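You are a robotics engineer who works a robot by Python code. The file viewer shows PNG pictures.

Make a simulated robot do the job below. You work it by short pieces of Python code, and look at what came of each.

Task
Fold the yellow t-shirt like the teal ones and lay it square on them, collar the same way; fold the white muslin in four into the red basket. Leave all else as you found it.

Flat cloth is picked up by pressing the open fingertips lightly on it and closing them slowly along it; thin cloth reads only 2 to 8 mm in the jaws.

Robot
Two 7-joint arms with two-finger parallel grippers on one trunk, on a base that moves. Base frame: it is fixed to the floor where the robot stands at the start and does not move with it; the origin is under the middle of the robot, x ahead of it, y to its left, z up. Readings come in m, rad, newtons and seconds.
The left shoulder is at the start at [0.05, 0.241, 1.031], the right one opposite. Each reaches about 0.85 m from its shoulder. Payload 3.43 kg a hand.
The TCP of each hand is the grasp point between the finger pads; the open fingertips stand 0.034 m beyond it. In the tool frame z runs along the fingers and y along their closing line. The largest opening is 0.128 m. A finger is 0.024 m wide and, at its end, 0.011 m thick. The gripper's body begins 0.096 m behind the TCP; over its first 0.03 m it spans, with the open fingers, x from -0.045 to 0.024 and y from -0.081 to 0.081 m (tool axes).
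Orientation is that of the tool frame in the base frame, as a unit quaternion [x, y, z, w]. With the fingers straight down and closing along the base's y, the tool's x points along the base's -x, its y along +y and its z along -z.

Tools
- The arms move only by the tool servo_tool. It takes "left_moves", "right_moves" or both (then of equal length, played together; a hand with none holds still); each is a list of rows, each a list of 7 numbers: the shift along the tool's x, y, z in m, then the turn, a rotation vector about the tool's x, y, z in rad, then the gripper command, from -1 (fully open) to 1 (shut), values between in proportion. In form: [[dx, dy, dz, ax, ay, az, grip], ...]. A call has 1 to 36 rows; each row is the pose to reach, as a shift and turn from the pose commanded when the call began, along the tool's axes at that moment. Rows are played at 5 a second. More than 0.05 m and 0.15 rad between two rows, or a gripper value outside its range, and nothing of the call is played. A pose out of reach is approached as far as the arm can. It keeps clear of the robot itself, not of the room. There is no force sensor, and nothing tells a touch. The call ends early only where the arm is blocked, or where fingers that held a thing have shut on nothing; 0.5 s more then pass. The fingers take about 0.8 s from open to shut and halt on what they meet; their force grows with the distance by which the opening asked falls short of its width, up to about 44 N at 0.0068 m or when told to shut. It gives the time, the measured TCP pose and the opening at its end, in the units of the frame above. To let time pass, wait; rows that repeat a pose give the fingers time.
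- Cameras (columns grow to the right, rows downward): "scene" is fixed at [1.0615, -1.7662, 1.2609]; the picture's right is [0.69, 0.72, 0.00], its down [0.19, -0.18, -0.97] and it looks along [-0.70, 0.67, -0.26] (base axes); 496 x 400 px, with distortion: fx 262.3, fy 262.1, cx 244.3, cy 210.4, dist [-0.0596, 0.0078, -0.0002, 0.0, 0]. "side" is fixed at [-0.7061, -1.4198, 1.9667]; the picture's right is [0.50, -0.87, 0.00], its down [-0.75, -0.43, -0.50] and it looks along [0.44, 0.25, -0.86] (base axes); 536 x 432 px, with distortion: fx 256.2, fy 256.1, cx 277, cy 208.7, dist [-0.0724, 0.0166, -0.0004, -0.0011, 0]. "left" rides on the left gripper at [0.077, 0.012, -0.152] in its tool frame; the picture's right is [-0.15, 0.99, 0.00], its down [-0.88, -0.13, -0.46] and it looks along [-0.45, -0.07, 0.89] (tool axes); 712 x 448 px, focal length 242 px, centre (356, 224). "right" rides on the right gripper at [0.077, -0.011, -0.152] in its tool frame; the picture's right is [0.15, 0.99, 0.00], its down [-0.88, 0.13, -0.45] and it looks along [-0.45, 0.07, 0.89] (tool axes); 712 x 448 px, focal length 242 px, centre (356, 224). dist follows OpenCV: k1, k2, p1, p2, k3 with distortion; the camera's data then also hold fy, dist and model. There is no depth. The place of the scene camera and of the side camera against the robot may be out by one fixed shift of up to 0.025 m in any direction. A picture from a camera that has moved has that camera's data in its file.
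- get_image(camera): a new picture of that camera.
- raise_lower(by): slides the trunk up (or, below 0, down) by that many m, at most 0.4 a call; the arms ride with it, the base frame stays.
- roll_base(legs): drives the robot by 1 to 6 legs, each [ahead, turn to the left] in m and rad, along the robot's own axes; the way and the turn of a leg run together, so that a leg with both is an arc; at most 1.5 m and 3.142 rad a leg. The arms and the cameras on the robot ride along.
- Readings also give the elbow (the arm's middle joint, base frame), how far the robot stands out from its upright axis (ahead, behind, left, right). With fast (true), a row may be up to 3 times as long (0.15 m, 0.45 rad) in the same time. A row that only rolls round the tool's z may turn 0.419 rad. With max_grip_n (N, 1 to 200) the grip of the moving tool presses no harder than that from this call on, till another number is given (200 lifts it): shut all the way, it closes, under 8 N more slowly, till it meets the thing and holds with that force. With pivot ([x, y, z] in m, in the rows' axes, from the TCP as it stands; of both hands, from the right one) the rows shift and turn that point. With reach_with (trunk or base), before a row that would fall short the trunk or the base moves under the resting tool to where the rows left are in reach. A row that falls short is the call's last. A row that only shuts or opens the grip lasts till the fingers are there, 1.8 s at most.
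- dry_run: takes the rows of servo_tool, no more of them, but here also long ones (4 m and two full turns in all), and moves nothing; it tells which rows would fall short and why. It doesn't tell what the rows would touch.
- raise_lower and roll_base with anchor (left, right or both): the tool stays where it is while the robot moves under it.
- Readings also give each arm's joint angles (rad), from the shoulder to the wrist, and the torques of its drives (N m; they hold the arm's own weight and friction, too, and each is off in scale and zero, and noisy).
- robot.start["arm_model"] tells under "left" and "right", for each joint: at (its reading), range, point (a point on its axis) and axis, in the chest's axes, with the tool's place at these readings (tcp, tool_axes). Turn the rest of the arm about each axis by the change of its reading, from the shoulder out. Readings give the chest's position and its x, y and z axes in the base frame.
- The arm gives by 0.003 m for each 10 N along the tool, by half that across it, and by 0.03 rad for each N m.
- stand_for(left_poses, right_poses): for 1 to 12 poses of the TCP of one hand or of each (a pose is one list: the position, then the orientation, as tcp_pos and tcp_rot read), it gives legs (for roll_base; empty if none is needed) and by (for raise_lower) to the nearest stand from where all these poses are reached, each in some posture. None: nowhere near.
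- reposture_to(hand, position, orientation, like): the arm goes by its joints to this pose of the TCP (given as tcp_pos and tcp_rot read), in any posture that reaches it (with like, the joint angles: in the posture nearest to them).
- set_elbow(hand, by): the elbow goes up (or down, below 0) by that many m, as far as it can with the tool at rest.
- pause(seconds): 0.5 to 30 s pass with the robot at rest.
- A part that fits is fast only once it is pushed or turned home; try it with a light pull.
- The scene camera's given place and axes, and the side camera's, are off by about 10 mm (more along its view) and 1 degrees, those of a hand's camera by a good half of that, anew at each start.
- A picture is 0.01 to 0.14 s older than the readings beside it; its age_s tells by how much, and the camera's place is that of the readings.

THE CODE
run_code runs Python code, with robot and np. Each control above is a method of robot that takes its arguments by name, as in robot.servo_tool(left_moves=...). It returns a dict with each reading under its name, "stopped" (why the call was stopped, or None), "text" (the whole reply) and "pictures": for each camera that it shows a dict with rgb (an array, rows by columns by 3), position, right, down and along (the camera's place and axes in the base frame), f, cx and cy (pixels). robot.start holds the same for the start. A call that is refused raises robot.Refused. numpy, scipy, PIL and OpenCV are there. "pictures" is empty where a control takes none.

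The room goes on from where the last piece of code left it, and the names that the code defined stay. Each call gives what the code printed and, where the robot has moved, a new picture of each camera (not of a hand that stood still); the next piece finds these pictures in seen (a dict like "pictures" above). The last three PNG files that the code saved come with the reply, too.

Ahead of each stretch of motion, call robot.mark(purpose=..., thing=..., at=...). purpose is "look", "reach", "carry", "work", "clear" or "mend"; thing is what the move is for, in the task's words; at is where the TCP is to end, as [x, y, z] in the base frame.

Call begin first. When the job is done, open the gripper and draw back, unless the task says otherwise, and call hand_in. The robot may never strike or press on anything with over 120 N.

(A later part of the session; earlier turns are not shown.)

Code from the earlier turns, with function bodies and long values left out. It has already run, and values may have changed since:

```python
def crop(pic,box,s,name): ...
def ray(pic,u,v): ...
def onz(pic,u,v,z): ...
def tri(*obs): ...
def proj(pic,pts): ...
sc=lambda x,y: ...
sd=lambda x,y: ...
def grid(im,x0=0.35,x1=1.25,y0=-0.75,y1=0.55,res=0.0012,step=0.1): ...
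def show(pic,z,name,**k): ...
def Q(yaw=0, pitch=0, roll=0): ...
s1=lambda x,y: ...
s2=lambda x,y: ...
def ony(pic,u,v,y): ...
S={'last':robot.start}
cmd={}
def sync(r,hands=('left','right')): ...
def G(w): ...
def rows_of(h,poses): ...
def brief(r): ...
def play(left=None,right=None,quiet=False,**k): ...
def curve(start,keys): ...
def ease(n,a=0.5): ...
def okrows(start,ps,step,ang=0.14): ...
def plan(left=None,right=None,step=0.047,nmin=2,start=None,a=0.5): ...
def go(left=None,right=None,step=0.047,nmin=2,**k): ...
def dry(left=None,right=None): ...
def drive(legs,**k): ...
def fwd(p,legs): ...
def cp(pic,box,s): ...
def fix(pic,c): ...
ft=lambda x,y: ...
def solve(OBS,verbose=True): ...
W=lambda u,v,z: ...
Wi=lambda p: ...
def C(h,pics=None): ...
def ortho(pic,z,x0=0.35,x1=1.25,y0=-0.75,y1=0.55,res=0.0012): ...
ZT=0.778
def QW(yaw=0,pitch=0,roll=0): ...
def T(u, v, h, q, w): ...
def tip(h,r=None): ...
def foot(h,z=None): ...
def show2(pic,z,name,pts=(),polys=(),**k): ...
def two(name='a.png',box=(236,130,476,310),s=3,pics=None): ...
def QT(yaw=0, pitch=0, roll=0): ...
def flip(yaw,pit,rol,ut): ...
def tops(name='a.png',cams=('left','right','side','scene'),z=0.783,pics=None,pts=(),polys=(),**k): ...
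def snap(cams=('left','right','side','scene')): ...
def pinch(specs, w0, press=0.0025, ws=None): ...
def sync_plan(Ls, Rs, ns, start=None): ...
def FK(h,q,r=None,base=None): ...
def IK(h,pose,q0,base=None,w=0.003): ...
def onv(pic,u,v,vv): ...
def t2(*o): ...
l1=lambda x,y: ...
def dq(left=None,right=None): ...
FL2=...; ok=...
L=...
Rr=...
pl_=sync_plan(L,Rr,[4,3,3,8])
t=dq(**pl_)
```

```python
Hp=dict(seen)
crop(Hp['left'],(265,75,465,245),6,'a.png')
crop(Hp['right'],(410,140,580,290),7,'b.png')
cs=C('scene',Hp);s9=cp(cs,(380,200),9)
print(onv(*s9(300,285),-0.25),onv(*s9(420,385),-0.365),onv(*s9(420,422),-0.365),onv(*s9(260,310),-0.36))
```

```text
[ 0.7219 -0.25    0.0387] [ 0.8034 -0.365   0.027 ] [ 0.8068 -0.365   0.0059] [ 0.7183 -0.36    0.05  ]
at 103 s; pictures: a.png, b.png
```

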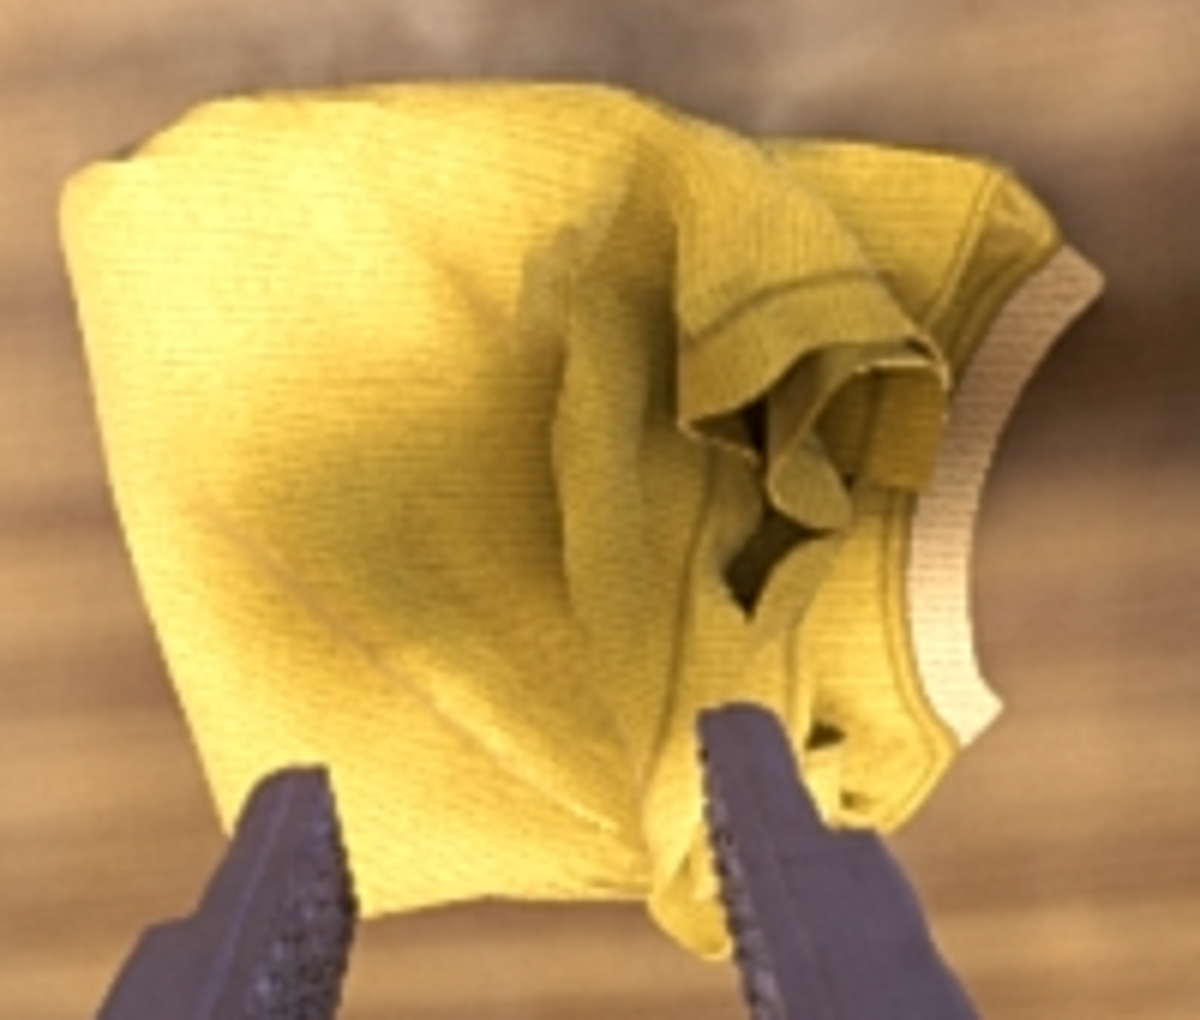

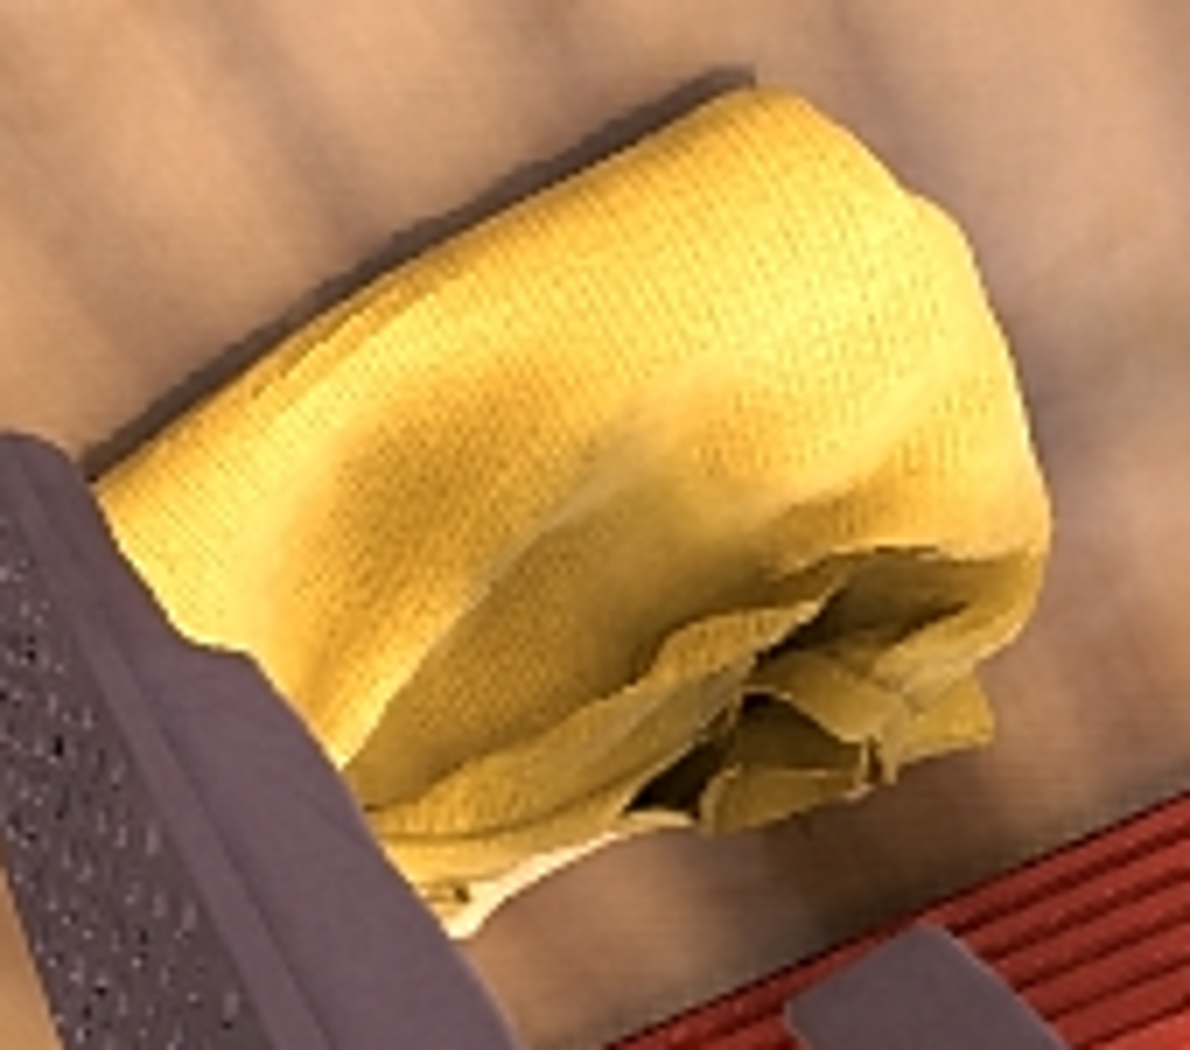

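```python
pit=0.25
qa=QT(0,pit);a=(0.803,-0.362);ha=0.0025+0.012*np.sin(pit)
app=plan(left=[T(0.802,-0.355,0.075,qa,0.045),T(*a,0.035,qa,0.045)])['left']+[T(*a,ha+h,qa,0.045) for h in (0.017,0.007,0.002,0)]
CAR=[T(0.803,-0.345,0.08,qa,0),T(0.806,-0.27,0.19,qa,0),T(0.82,-0.17,0.275,qa,0),T(0.85,0.0,0.285,qa,0),T(0.866,0.15,0.275,qa,0)]
LAY=[T(0.866,0.20,0.21,qa,0),T(0.866,0.29,0.12,qa,0),T(0.866,0.36,0.055,QT(0,pit,0.1),0)]
print(dq(left=app+CAR+LAY))
q=np.array(S['last']['left_joint angles'])
for k in [app[-1]]+CAR+LAY:
    q,e=IK('left',k,q);print(q,round(e,4),Wi(FK('left',q)[2][[3,5]]).round(2).tolist())
```

```text
left hand would fall short: row 15, 16 (row 15: joint 7 at its end (1 is at the shoulder); short by 0.039 m and 0.0 rad; another posture of the arm reaches the last pose; with reach_with the robot looks for a place from which the rows are in reach)
[ 1.8845  0.1515 -1.888   1.642  -1.5247  1.3285 -1.3996] 0.0 [[0.75, -0.07, 1.12], [0.74, -0.36, 1.05]]
[ 2.0039  0.222  -1.7958  1.663  -1.4088  1.4422 -1.4676] 0.0 [[0.74, -0.05, 1.16], [0.74, -0.34, 1.12]]
[ 2.1829  0.4414 -1.6803  1.719  -1.2531  1.6388 -1.6133] 0.0 [[0.72, 0.03, 1.2], [0.74, -0.27, 1.23]]
[ 2.3162  0.6698 -1.6178  1.6739 -1.18    1.8495 -1.8385] 0.0 [[0.68, 0.1, 1.2], [0.75, -0.17, 1.31]]
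[ 2.3727  1.0597 -1.6325  1.6659 -1.301   2.0068 -2.2321] 0.0 [[0.64, 0.2, 1.15], [0.78, -0.0, 1.32]]
[ 2.7126  1.2723 -2.0333  1.4896 -1.4254  2.0071 -2.6986] 0.0001 [[0.59, 0.25, 1.13], [0.8, 0.15, 1.31]]
[ 2.6986  1.4716 -2.0652  1.5618 -1.5648  1.9654 -2.8156] 0.0 [[0.57, 0.27, 1.07], [0.8, 0.2, 1.25]]
[ 1.3942  1.7109 -1.017   1.5397 -1.6089  1.6983 -3.002 ] 0.0162 [[0.52, 0.29, 1.05], [0.8, 0.27, 1.16]]
[ 0.8421  1.8602 -0.8941  1.5575 -1.5738  1.289  -3.002 ] 0.0397 [[0.49, 0.29, 1.09], [0.79, 0.29, 1.09]]
at 103 s; pictures: scene, side
```

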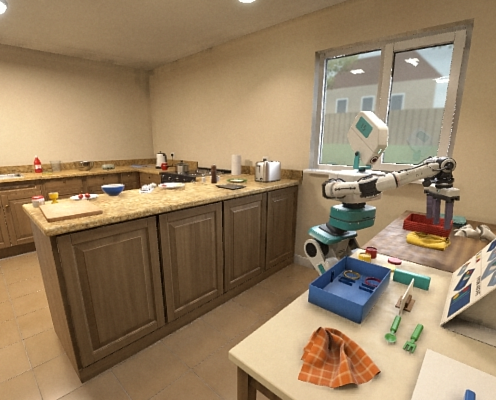

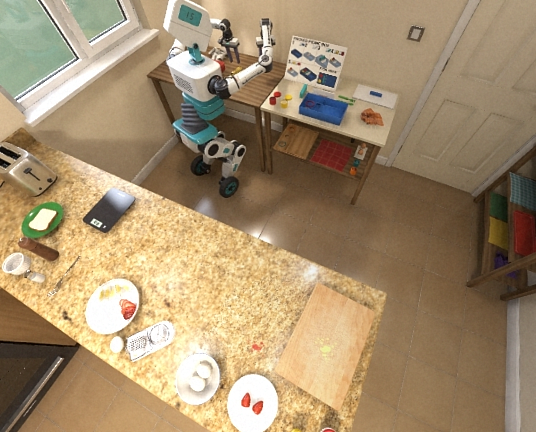

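```python
qa=QT(np.pi,pit)
CAR=[T(0.803,-0.345,0.08,qa,0),T(0.806,-0.27,0.19,qa,0),T(0.82,-0.17,0.275,qa,0),T(0.85,0.0,0.285,qa,0),T(0.866,0.15,0.275,qa,0)]
LAY=[T(0.866,0.20,0.21,qa,0),T(0.866,0.29,0.12,qa,0),T(0.866,0.36,0.055,QT(np.pi,pit,0.1),0)]
n=12
Lp=[];Rp=[]
t0=Wi(cmd['left'][0]+cmd['left'][1].apply([0,0,.034]))-[0,0,ZT]
fR=curve(cmd['right'],[T(0.74,-0.66,0.2,QT(0.6,0.15,0.05),0.06)])[0]
for i,s_ in enumerate(ease(n,0.4)):
    p=t0+(np.array([0.802,-0.358,0.06])-t0)*s_**1.5
    Lp.append(T(*p,QT(np.pi*s_,0.12+(pit-0.12)*s_,-0.08*(1-s_)),0.05-0.005*s_))
    Rp.append(fR(min(1,ease(7)[min(i,6)])))
dn=[T(*a,ha+h,qa,0.045) for h in (0.038,0.021,0.009,0.002,0)]
t=dq(left=Lp+dn+CAR+LAY,right=Rp+[Rp[-1]]*13);print(t)
if 'every row' in t:
    robot.mark(purpose='reach',thing='yellow t-shirt',at=[float(x) for x in dn[-1][0]])
    r=play(left=Lp,right=Rp,fast=True,quiet=True)
    r=play(left=dn)
    print(tip('left'))
    pp=snap();two(pics=pp)
```

```text
every row is in reach
t 106.6 stopped None
  left [ 0.8203 -0.2994  0.8197] err [0.0002 0.0004 0.0033] w 0.0448 elbow [0.711, -0.047, 1.195] q [2.166, 0.012, -2.208, 1.642, -1.203, 1.021, 1.667]
  right [ 0.7832 -0.603   1.012 ] err [-0.0004  0.0002  0.0004] w 0.06 elbow [0.505, -0.719, 1.102] q [1.901, 0.897, -1.354, 1.497, 1.749, -1.895, -0.215]
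  base [0.3587, -0.2085, -0.2] chest [0.3575, -0.2083, 1.031]
[ 0.8033 -0.3616  0.0088]
at 107 s; pictures: scene, right, left, side, a.png
```

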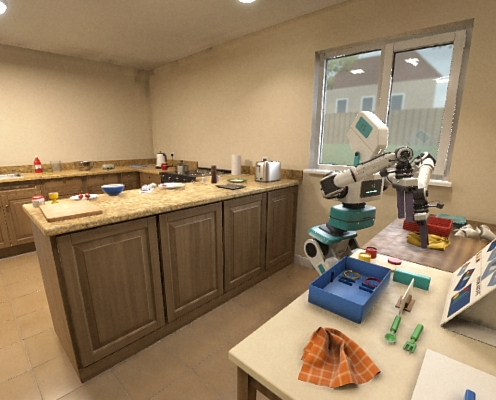

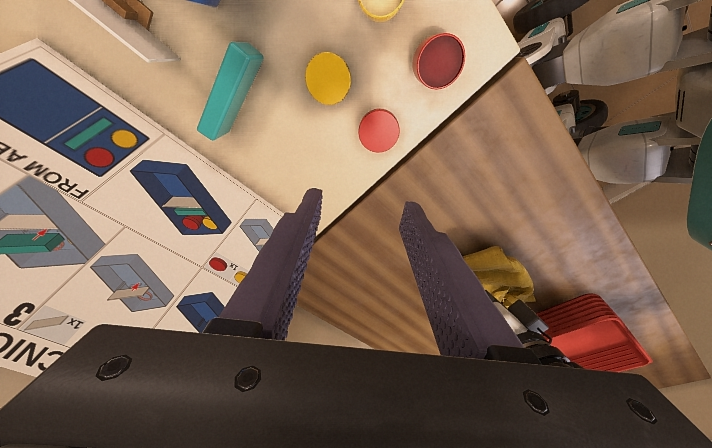

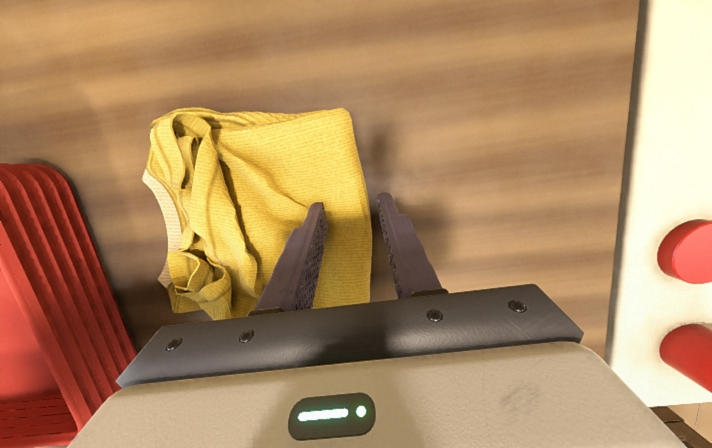

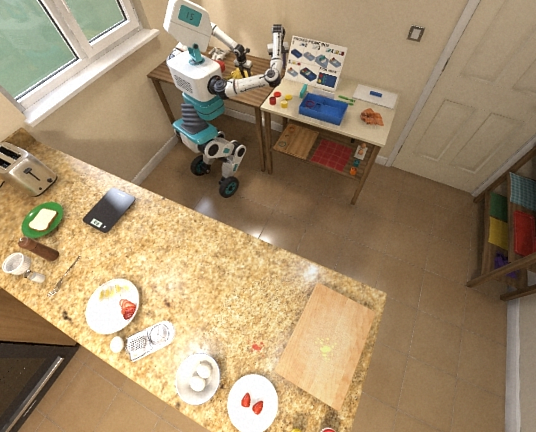

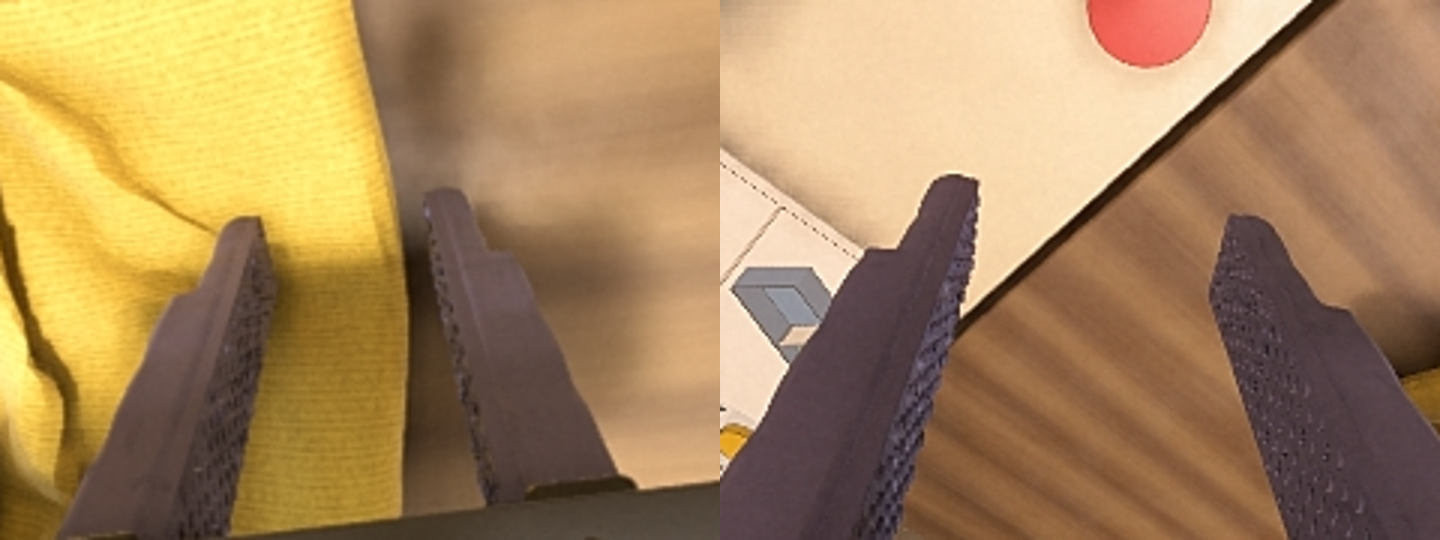

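```python
r=play(left=[T(*a,ha+0.0005,qa,w) for w in (0.03,0.017,0)])
pp=snap(('left',));two(pics=pp,name='c.png',box=(140,90,440,330),s=4)
if r['left_gripper_width']>0.0035:
    robot.mark(purpose='carry',thing='yellow t-shirt',at=[float(x) for x in LAY[-1][0]])
    r=go(left=CAR[:2]+[T(0.812,-0.235,0.245,qa,0)],step=0.03)
    pp=snap()
    crop(pp['scene'],(380,170,490,270),9,'b.png')
    crop(pp['right'],(380,170,660,370),4,'a.png')
```

```text
t 112.7 stopped None
  left [ 0.8202 -0.2997  0.8195] err [0.0001 0.0001 0.0026] w 0.0067 elbow [0.711, -0.049, 1.195] q [2.164, 0.005, -2.206, 1.635, -1.197, 1.031, 1.663]
  right [ 0.7834 -0.603   1.0117] err [-0.0002  0.0002  0.0001] w 0.06 elbow [0.505, -0.719, 1.102] q [1.901, 0.897, -1.354, 1.497, 1.749, -1.895, -0.215]
  base [0.3588, -0.2085, -0.2] chest [0.3578, -0.2083, 1.0308]
t 115.7 stopped None
  left [ 0.8192 -0.1723  1.0566] err [-0.0001  0.0002  0.0007] w 0.0042 elbow [0.642, 0.098, 1.266] q [2.555, 0.44, -2.026, 1.651, -0.953, 1.515, 1.285]
  right [ 0.7837 -0.6031  1.0115] err [ 0.0001  0.0001 -0.0001] w 0.06 elbow [0.505, -0.719, 1.102] q [1.899, 0.899, -1.354, 1.499, 1.749, -1.895, -0.215]
  base [0.3587, -0.2085, -0.2] chest [0.358, -0.2084, 1.0312]
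at 116 s; pictures: scene, left, side, c.png, b.png, a.png
```

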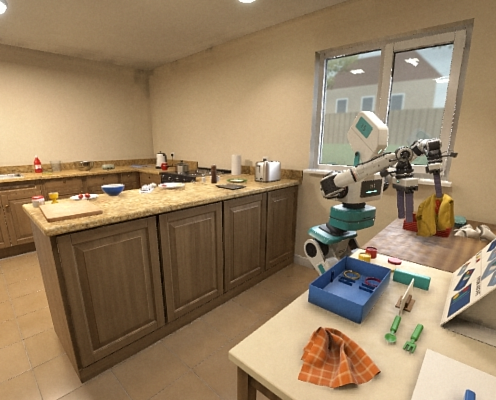

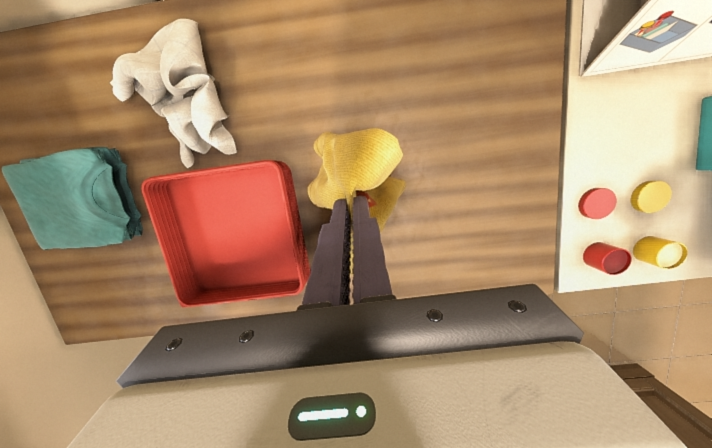

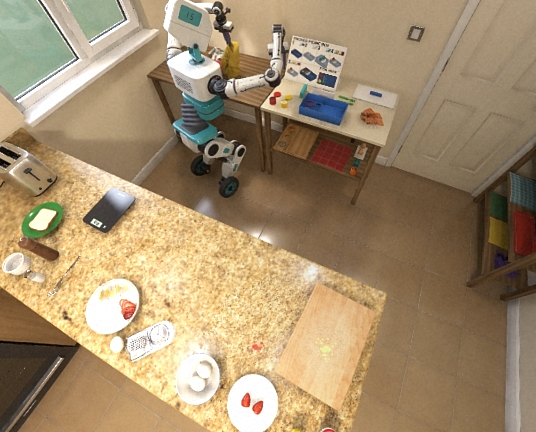

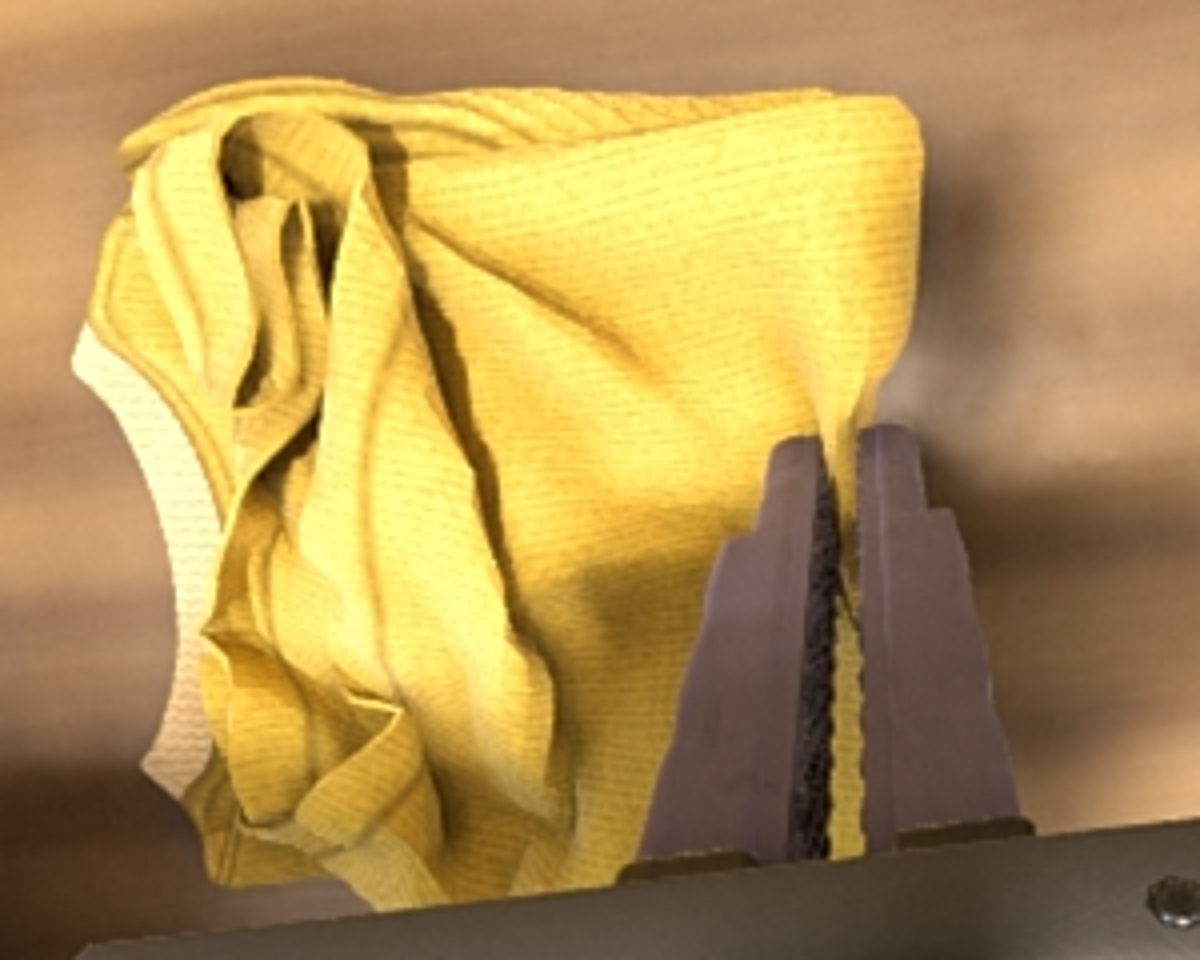

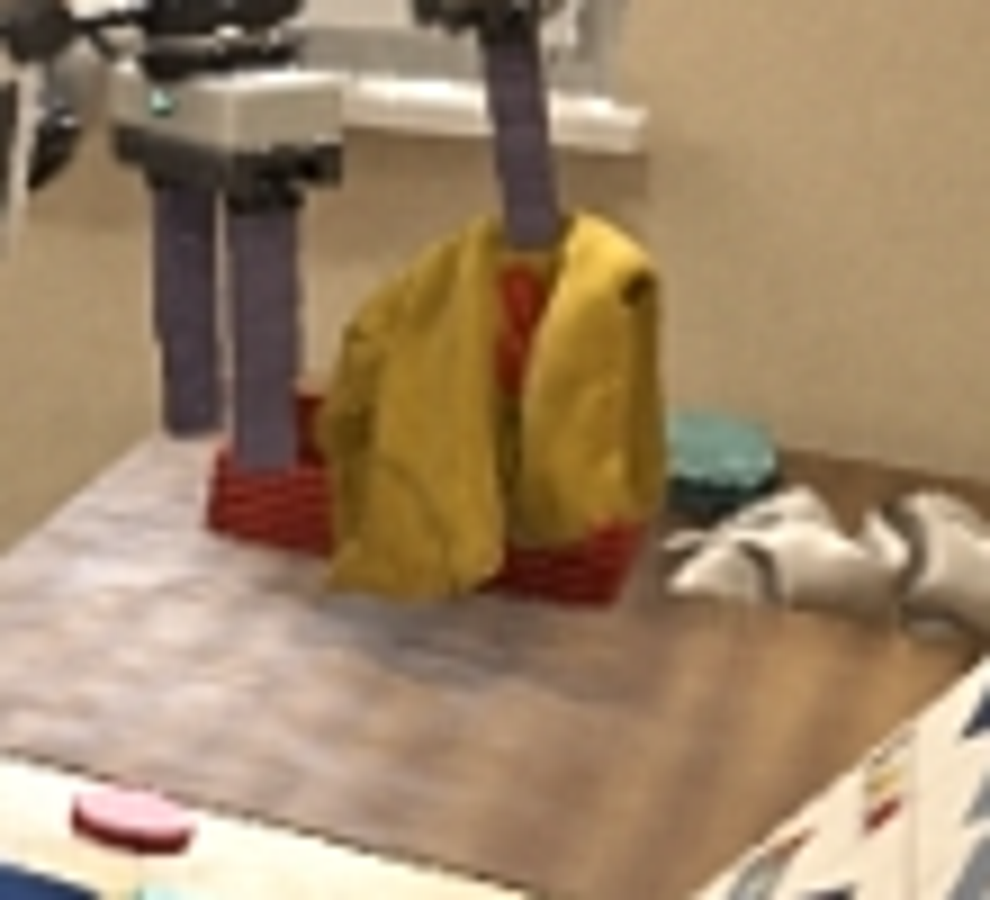

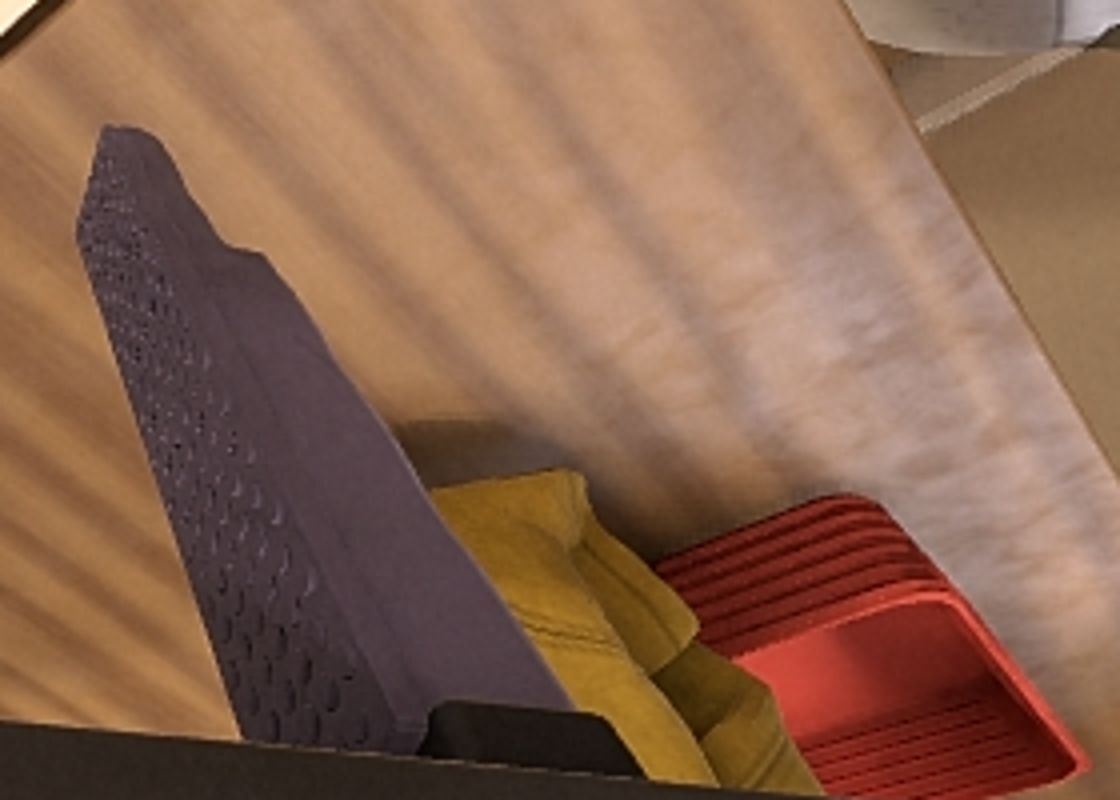

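```python
Ip=dict(seen)
crop(Ip['left'],(290,110,420,240),8,'a.png')
crop(Ip['side'],(200,20,280,100),12,'b.png')
crop(Ip['left'],(100,5,250,180),6,'c.png')
```

```text
at 116 s; pictures: a.png, b.png, c.png
```

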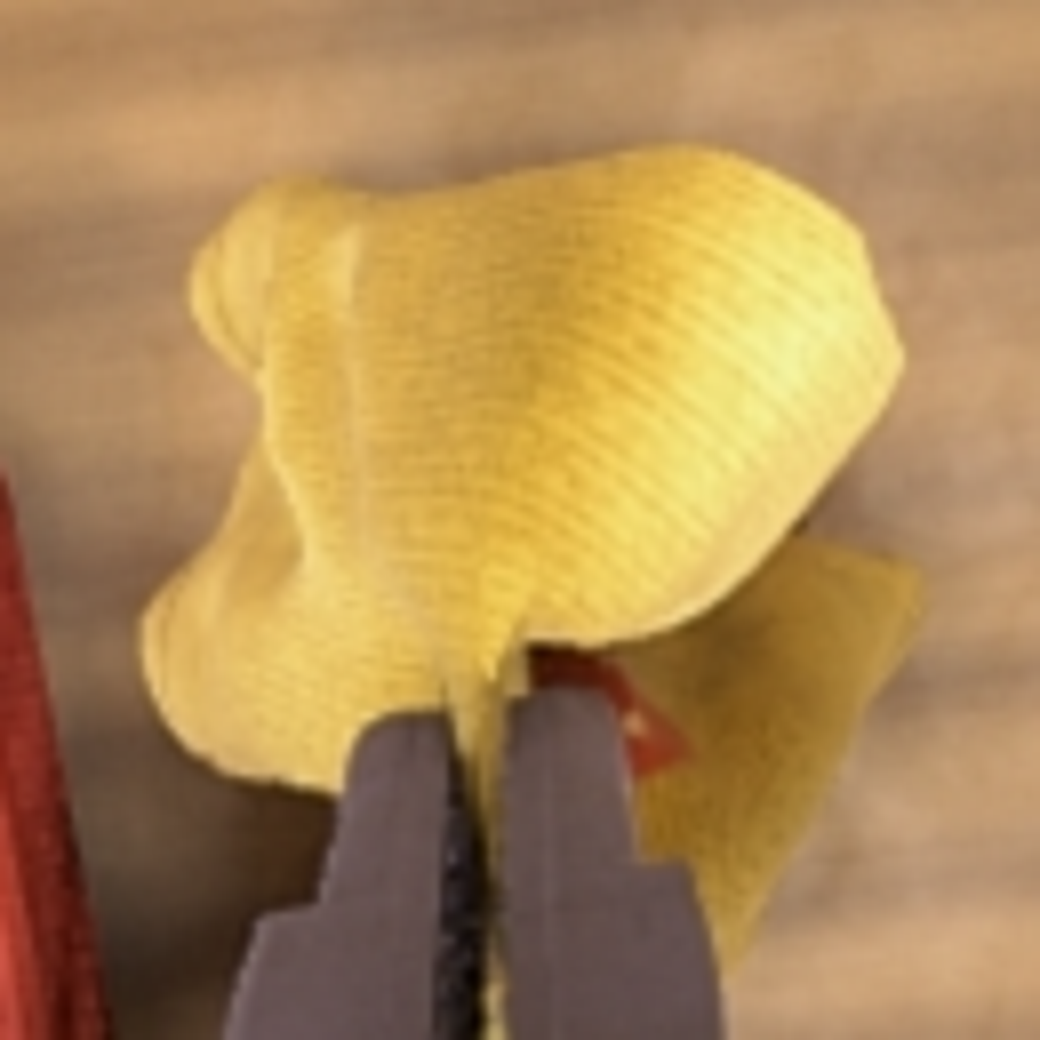

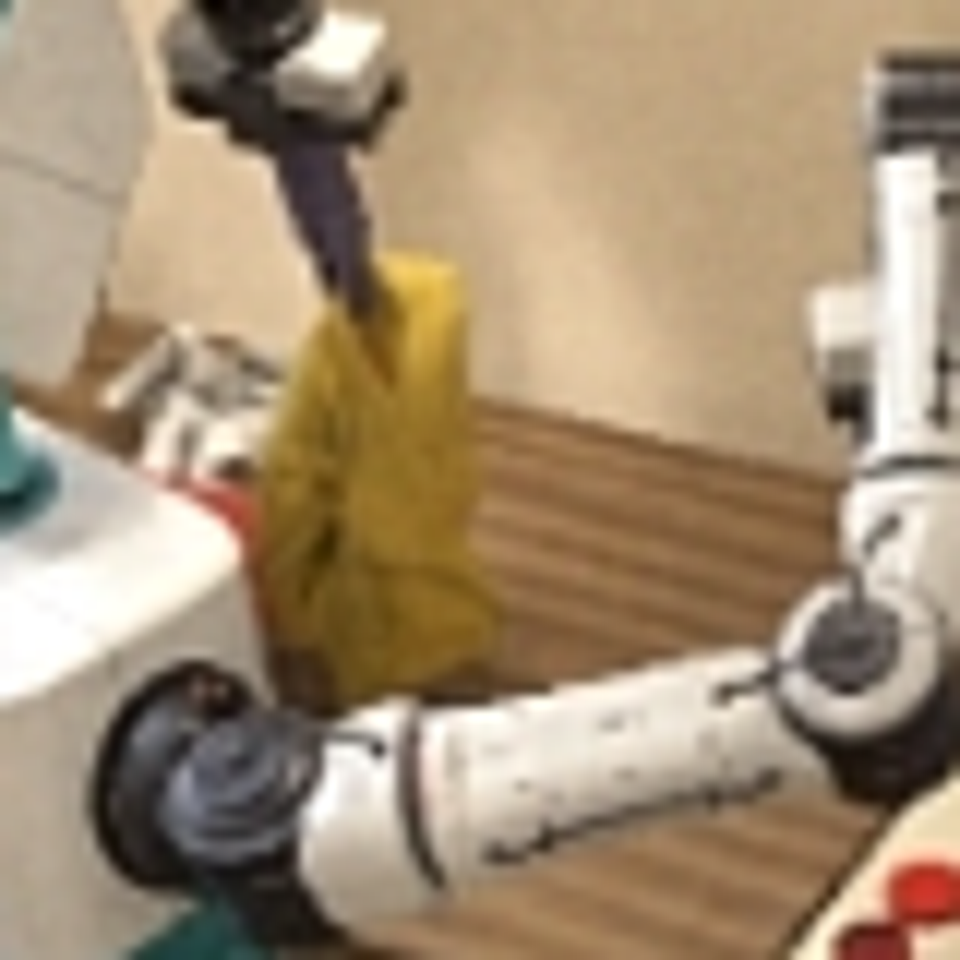

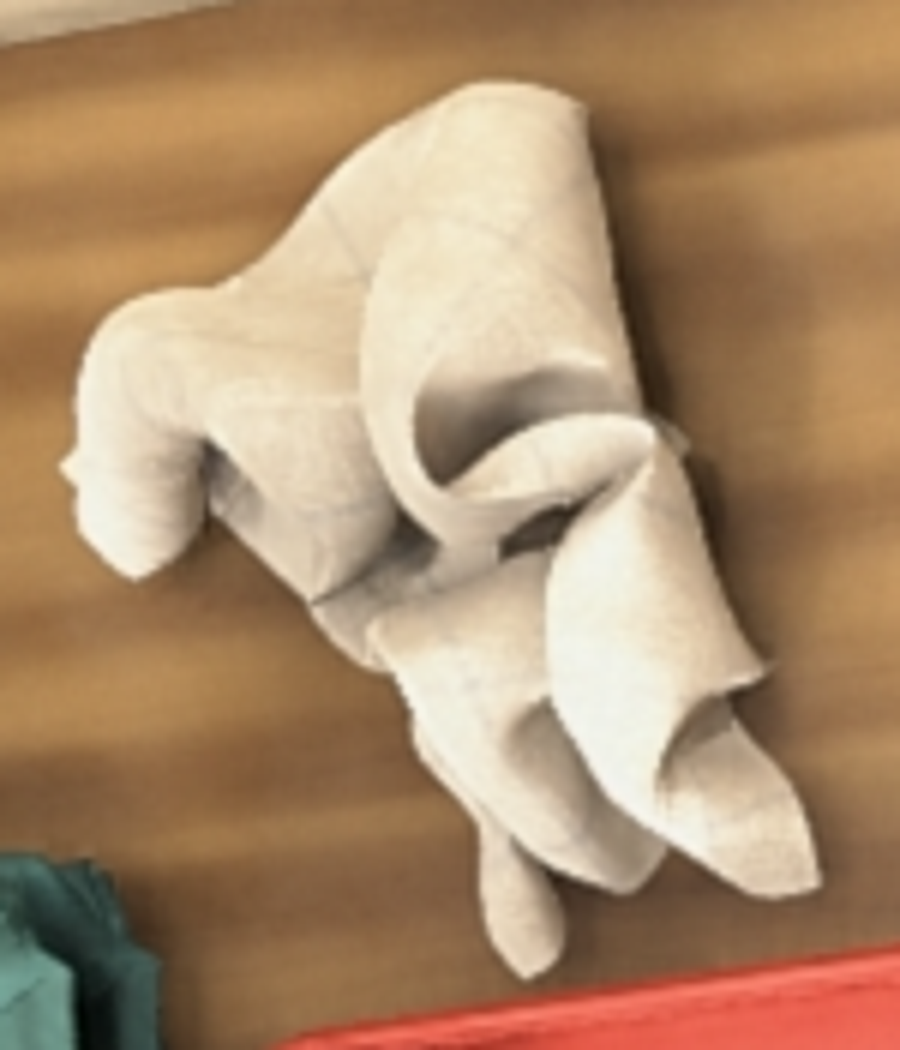

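```python
L=[T(0.80,-0.36,0.262,QT(np.pi,pit,-0.15),0),T(0.80,-0.50,0.235,QT(np.pi,pit,-0.35),0),T(0.80,-0.47,0.185,QT(np.pi,pit,-0.4),0),T(0.80,-0.38,0.10,QT(np.pi,pit,-0.45),0),T(0.80,-0.285,0.035,QT(np.pi,pit,-0.5),0)]
rp=T(0.68,-0.76,0.2,QT(0.5,0.1,0.1),0.045)
pl_=sync_plan(L,[rp]*5,[4,5,3,4,5]);t=dq(**pl_);print(t)
if 'every row' in t:
    robot.mark(purpose='mend',thing='yellow t-shirt',at=[float(x) for x in L[-1][0]])
    r=play(**pl_)
    pp=snap();tops(pics=pp,z=0.79)
    crop(pp['scene'],(380,200,490,280),9,'b.png')
```

```text
every row is in reach
t 123.3 stopped None
  left [ 0.8097 -0.2069  0.8414] err [-0.0003  0.0006 -0.0005] w 0.0042 elbow [0.692, 0.168, 1.164] q [2.208, 0.726, -2.25, 2.201, -1.681, 0.665, 1.84]
  right [ 0.7335 -0.7096  1.0117] err [ 0.0002 -0.0005  0.    ] w 0.045 elbow [0.453, -0.744, 1.093] q [1.95, 1.086, -1.401, 1.363, 1.756, -1.991, -0.414]
  base [0.3588, -0.2085, -0.2] chest [0.3581, -0.2086, 1.0299]
at 124 s; pictures: scene, right, left, side, a.png, b.png
```

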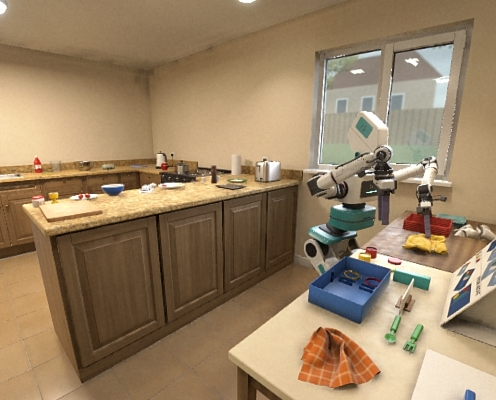

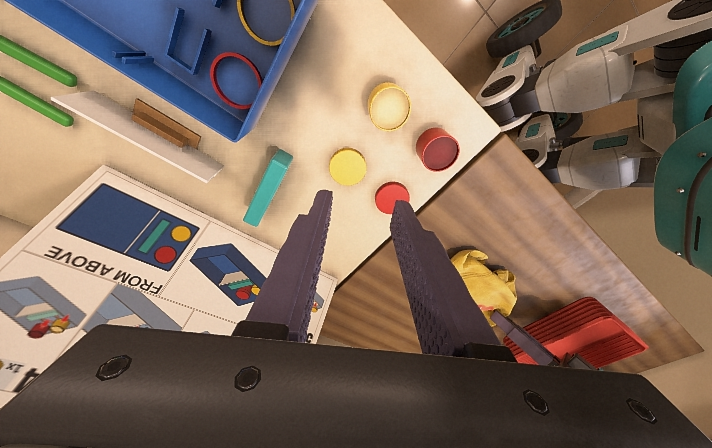

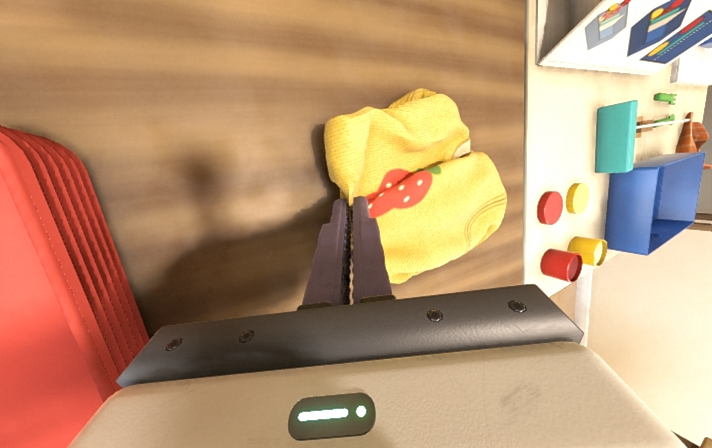

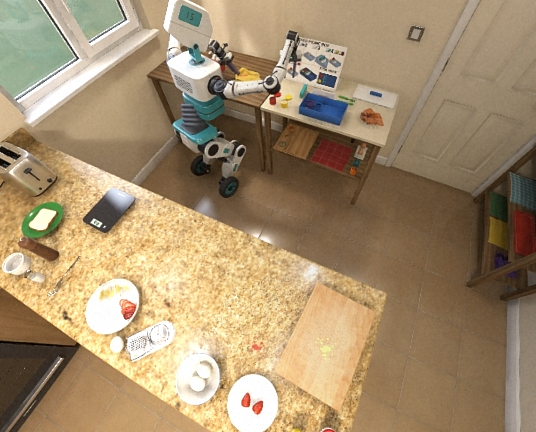

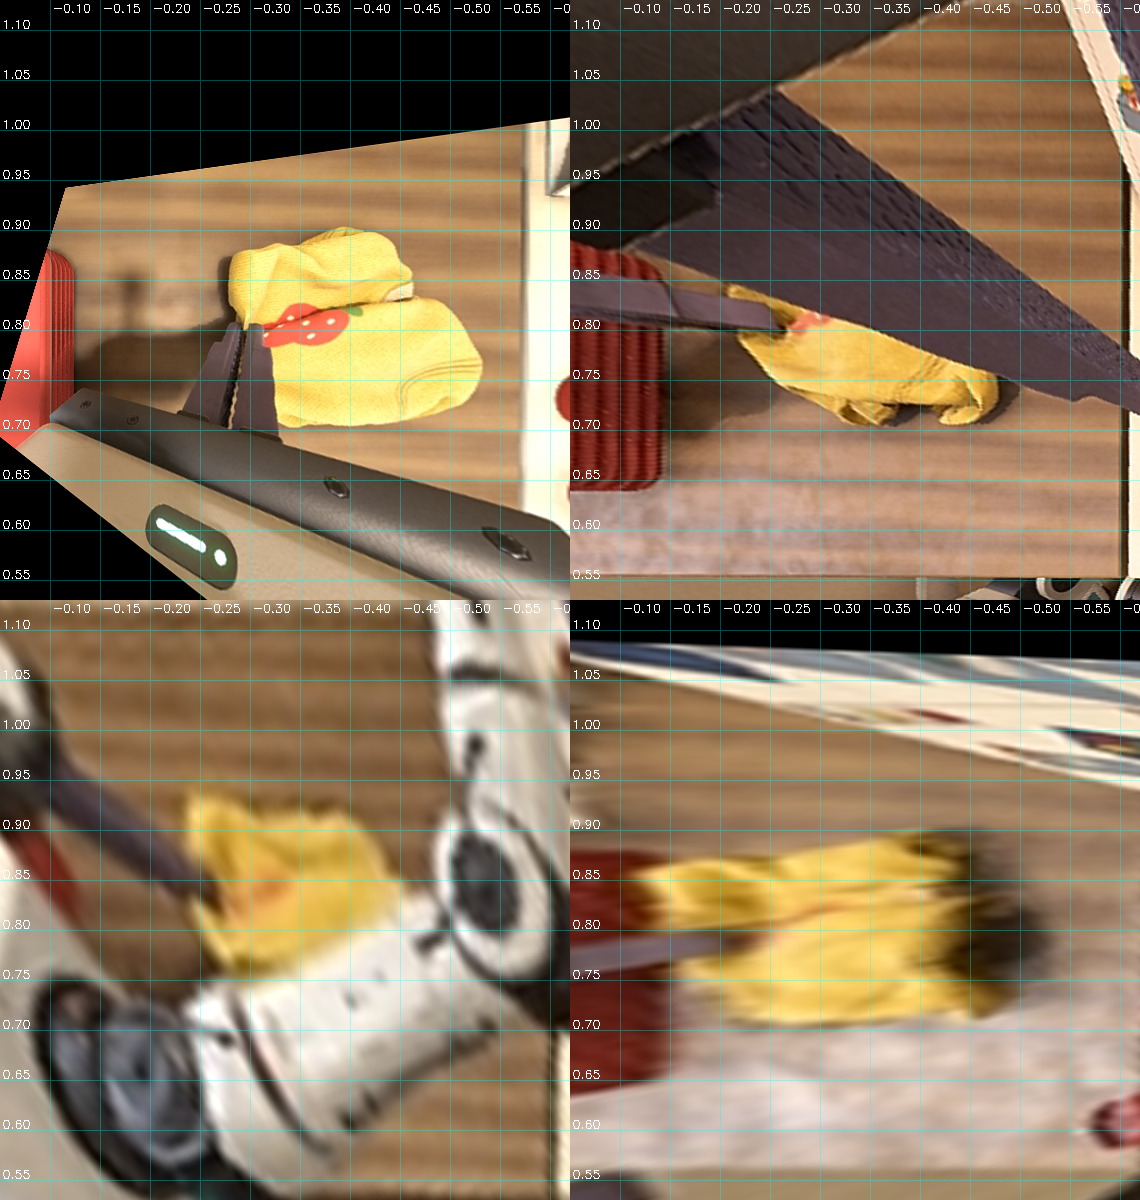

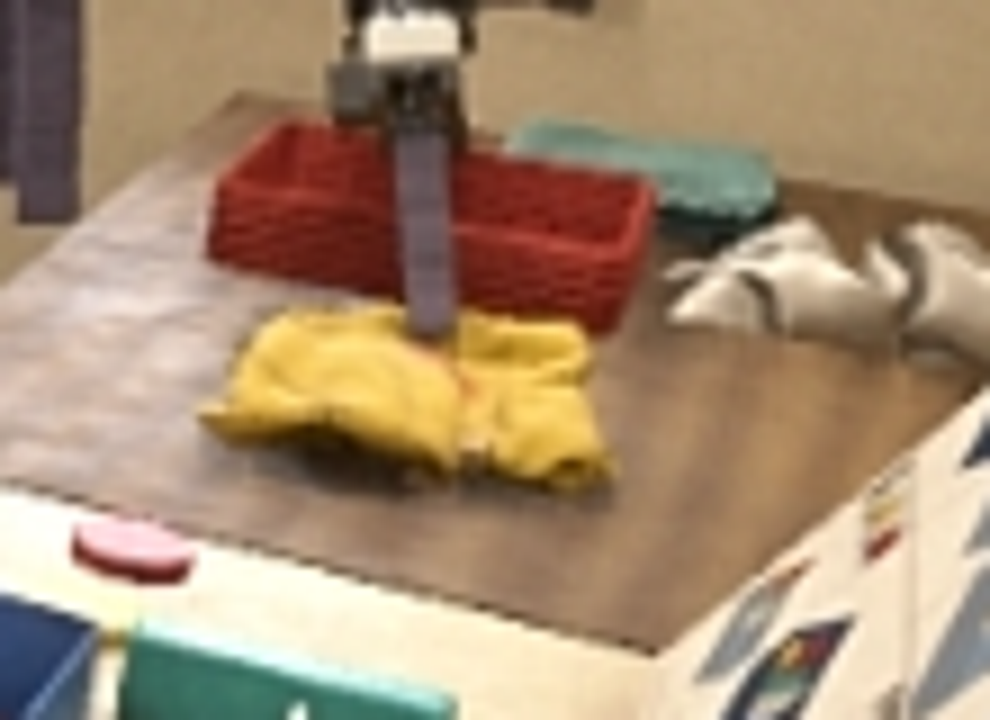

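```python
L=[T(0.80,-0.283,0.04,QT(np.pi,pit,-0.5),0.03),T(0.795,-0.265,0.10,QT(np.pi-0.25,pit,-0.4),0.04),T(0.72,-0.29,0.15,QT(2.0,0.1,-0.25),0.04)]
Rr=[T(0.69,-0.75,0.2,QT(0.55,0.1,0.1),0.045),T(0.73,-0.68,0.18,QT(0.8,0.1,0.15),0.045),T(0.82,-0.54,0.11,QT(1.4,0.05,0.25),0.045)]
pl_=sync_plan(L,Rr,[3,3,7]);t=dq(**pl_);print(t)
if 'every row' in t:
    robot.mark(purpose='mend',thing='yellow t-shirt',at=[float(x) for x in L[-1][0]])
    r=play(**pl_)
    pp=snap();tops(pics=pp,z=0.80,cams=('left','right'),x0=0.62,x1=0.98,y0=-0.58,y1=-0.22,res=0.0005)
```

```text
every row is in reach
t 126.7 stopped None
  left [ 0.7356 -0.2252  0.9607] err [-0.0005  0.0005 -0.0001] w 0.0397 elbow [0.685, 0.129, 1.208] q [2.307, 0.585, -1.826, 2.049, -1.077, 1.227, 0.525]
  right [ 0.858  -0.4835  0.9207] err [-0.0001  0.0003 -0.0002] w 0.045 elbow [0.586, -0.662, 1.074] q [1.719, 0.597, -1.428, 1.278, 1.829, -1.674, -0.941]
  base [0.3587, -0.2085, -0.2] chest [0.3579, -0.2084, 1.0312]
at 127 s; pictures: scene, right, left, side, a.png
```

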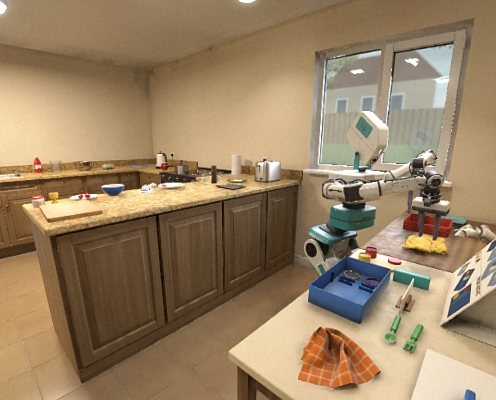

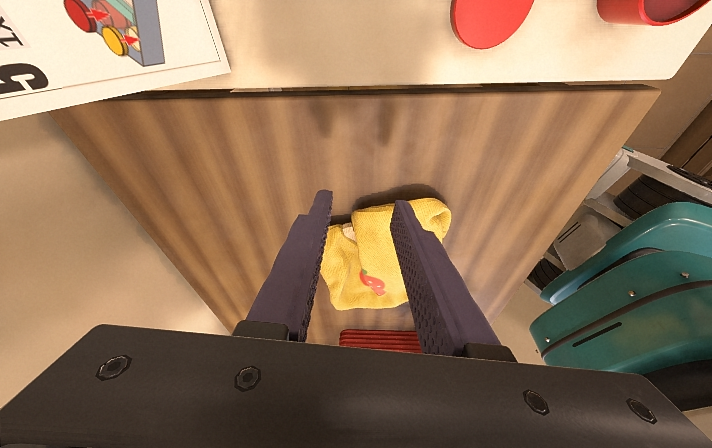

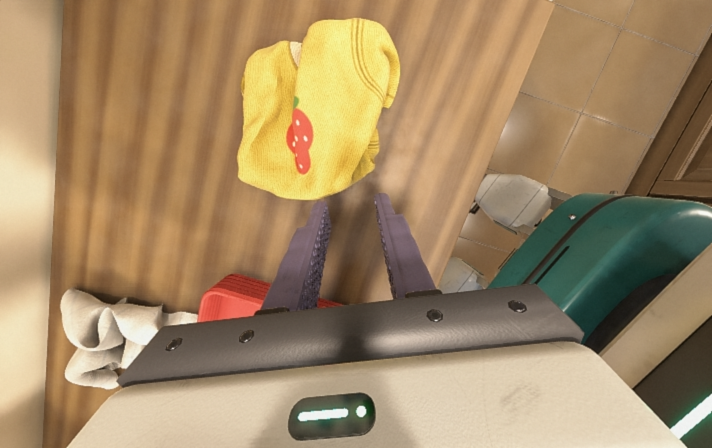

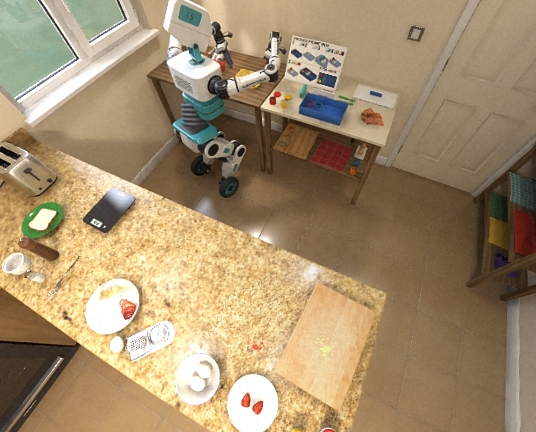

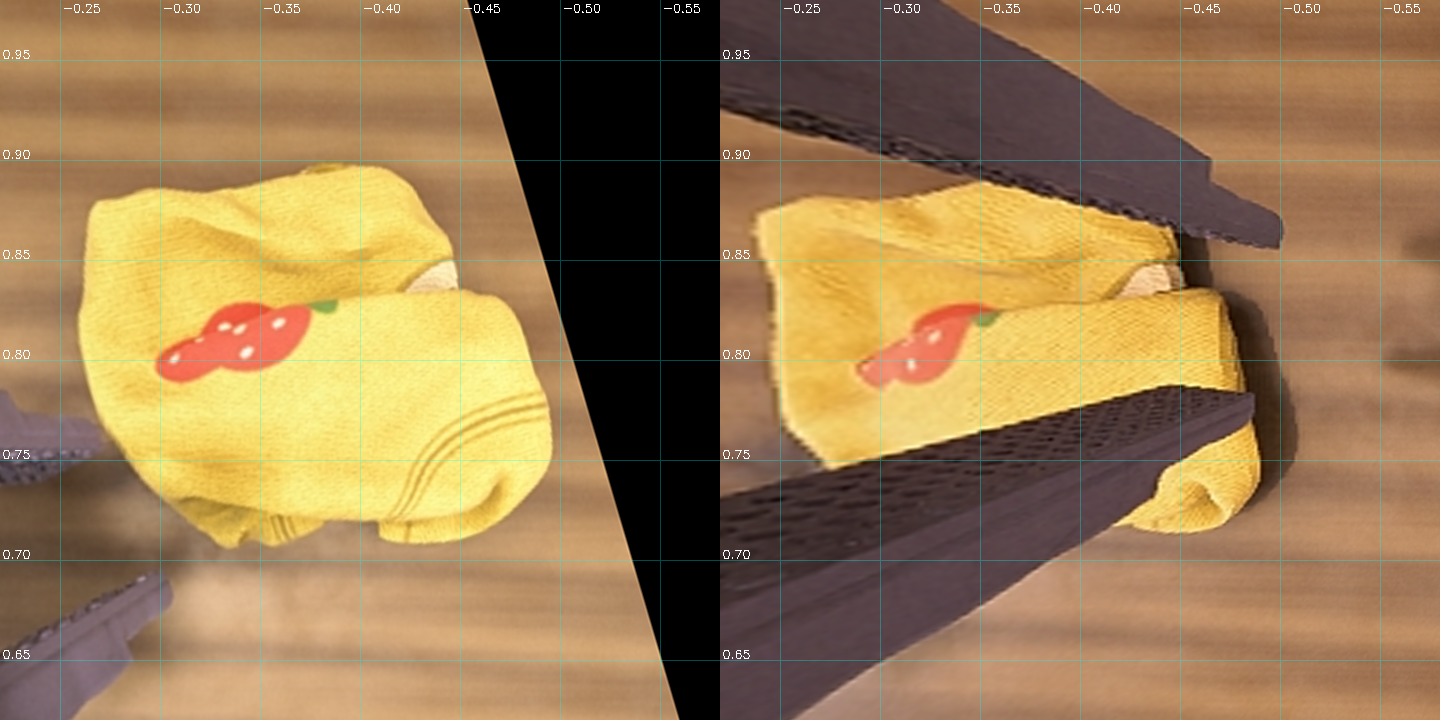

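```python
qa=QW(-0.39,0.52);qb=QT(0.45,-0.05)
a=(0.788,-0.473);b=(0.874,-0.418)
ha=0.004+0.012*np.sin(0.52);hb=0.004
n=11
def lin(st,en,n,via=None,a_=0.4):
    f=curve(st,([via] if via else [])+[en])[0];return [f(s) for s in ease(n,a_)]
Lp=lin(cmd['left'],T(0.778,-0.468,0.075,qa,0.05),n,via=T(0.70,-0.36,0.14,QT(0.7,0.3,-0.22),0.05))
Rp=lin(cmd['right'],T(0.876,-0.42,0.07,qb,0.045),n,via=T(0.87,-0.48,0.10,QT(0.9,0,0.1),0.045))
dnL=[T(*a,ha+h,qa,0.05) for h in (0.045,0.025,0.01,0.003,0)];dnR=[T(*b,hb+h,qb,0.045) for h in (0.045,0.025,0.01,0.003,0)]
UL=[T(0.75,-0.44,0.12,QT(-0.25,0.4,-0.25),0),T(0.69,-0.34,0.24,QT(0,0.2,-0.25),0),T(0.675,-0.40,0.41,QT(0,0.15,-0.4),0)]
UR=[T(0.876,-0.42,0.11,QT(0.3,0.0,0),0),T(0.876,-0.34,0.24,QT(0,0.15,0),0),T(0.872,-0.40,0.41,QT(0,0.4,0),0)]
t=dq(left=Lp+dnL+UL,right=Rp+dnR+UR);print(t)
```

```text
every row is in reach
at 127 s; pictures: scene, side
```

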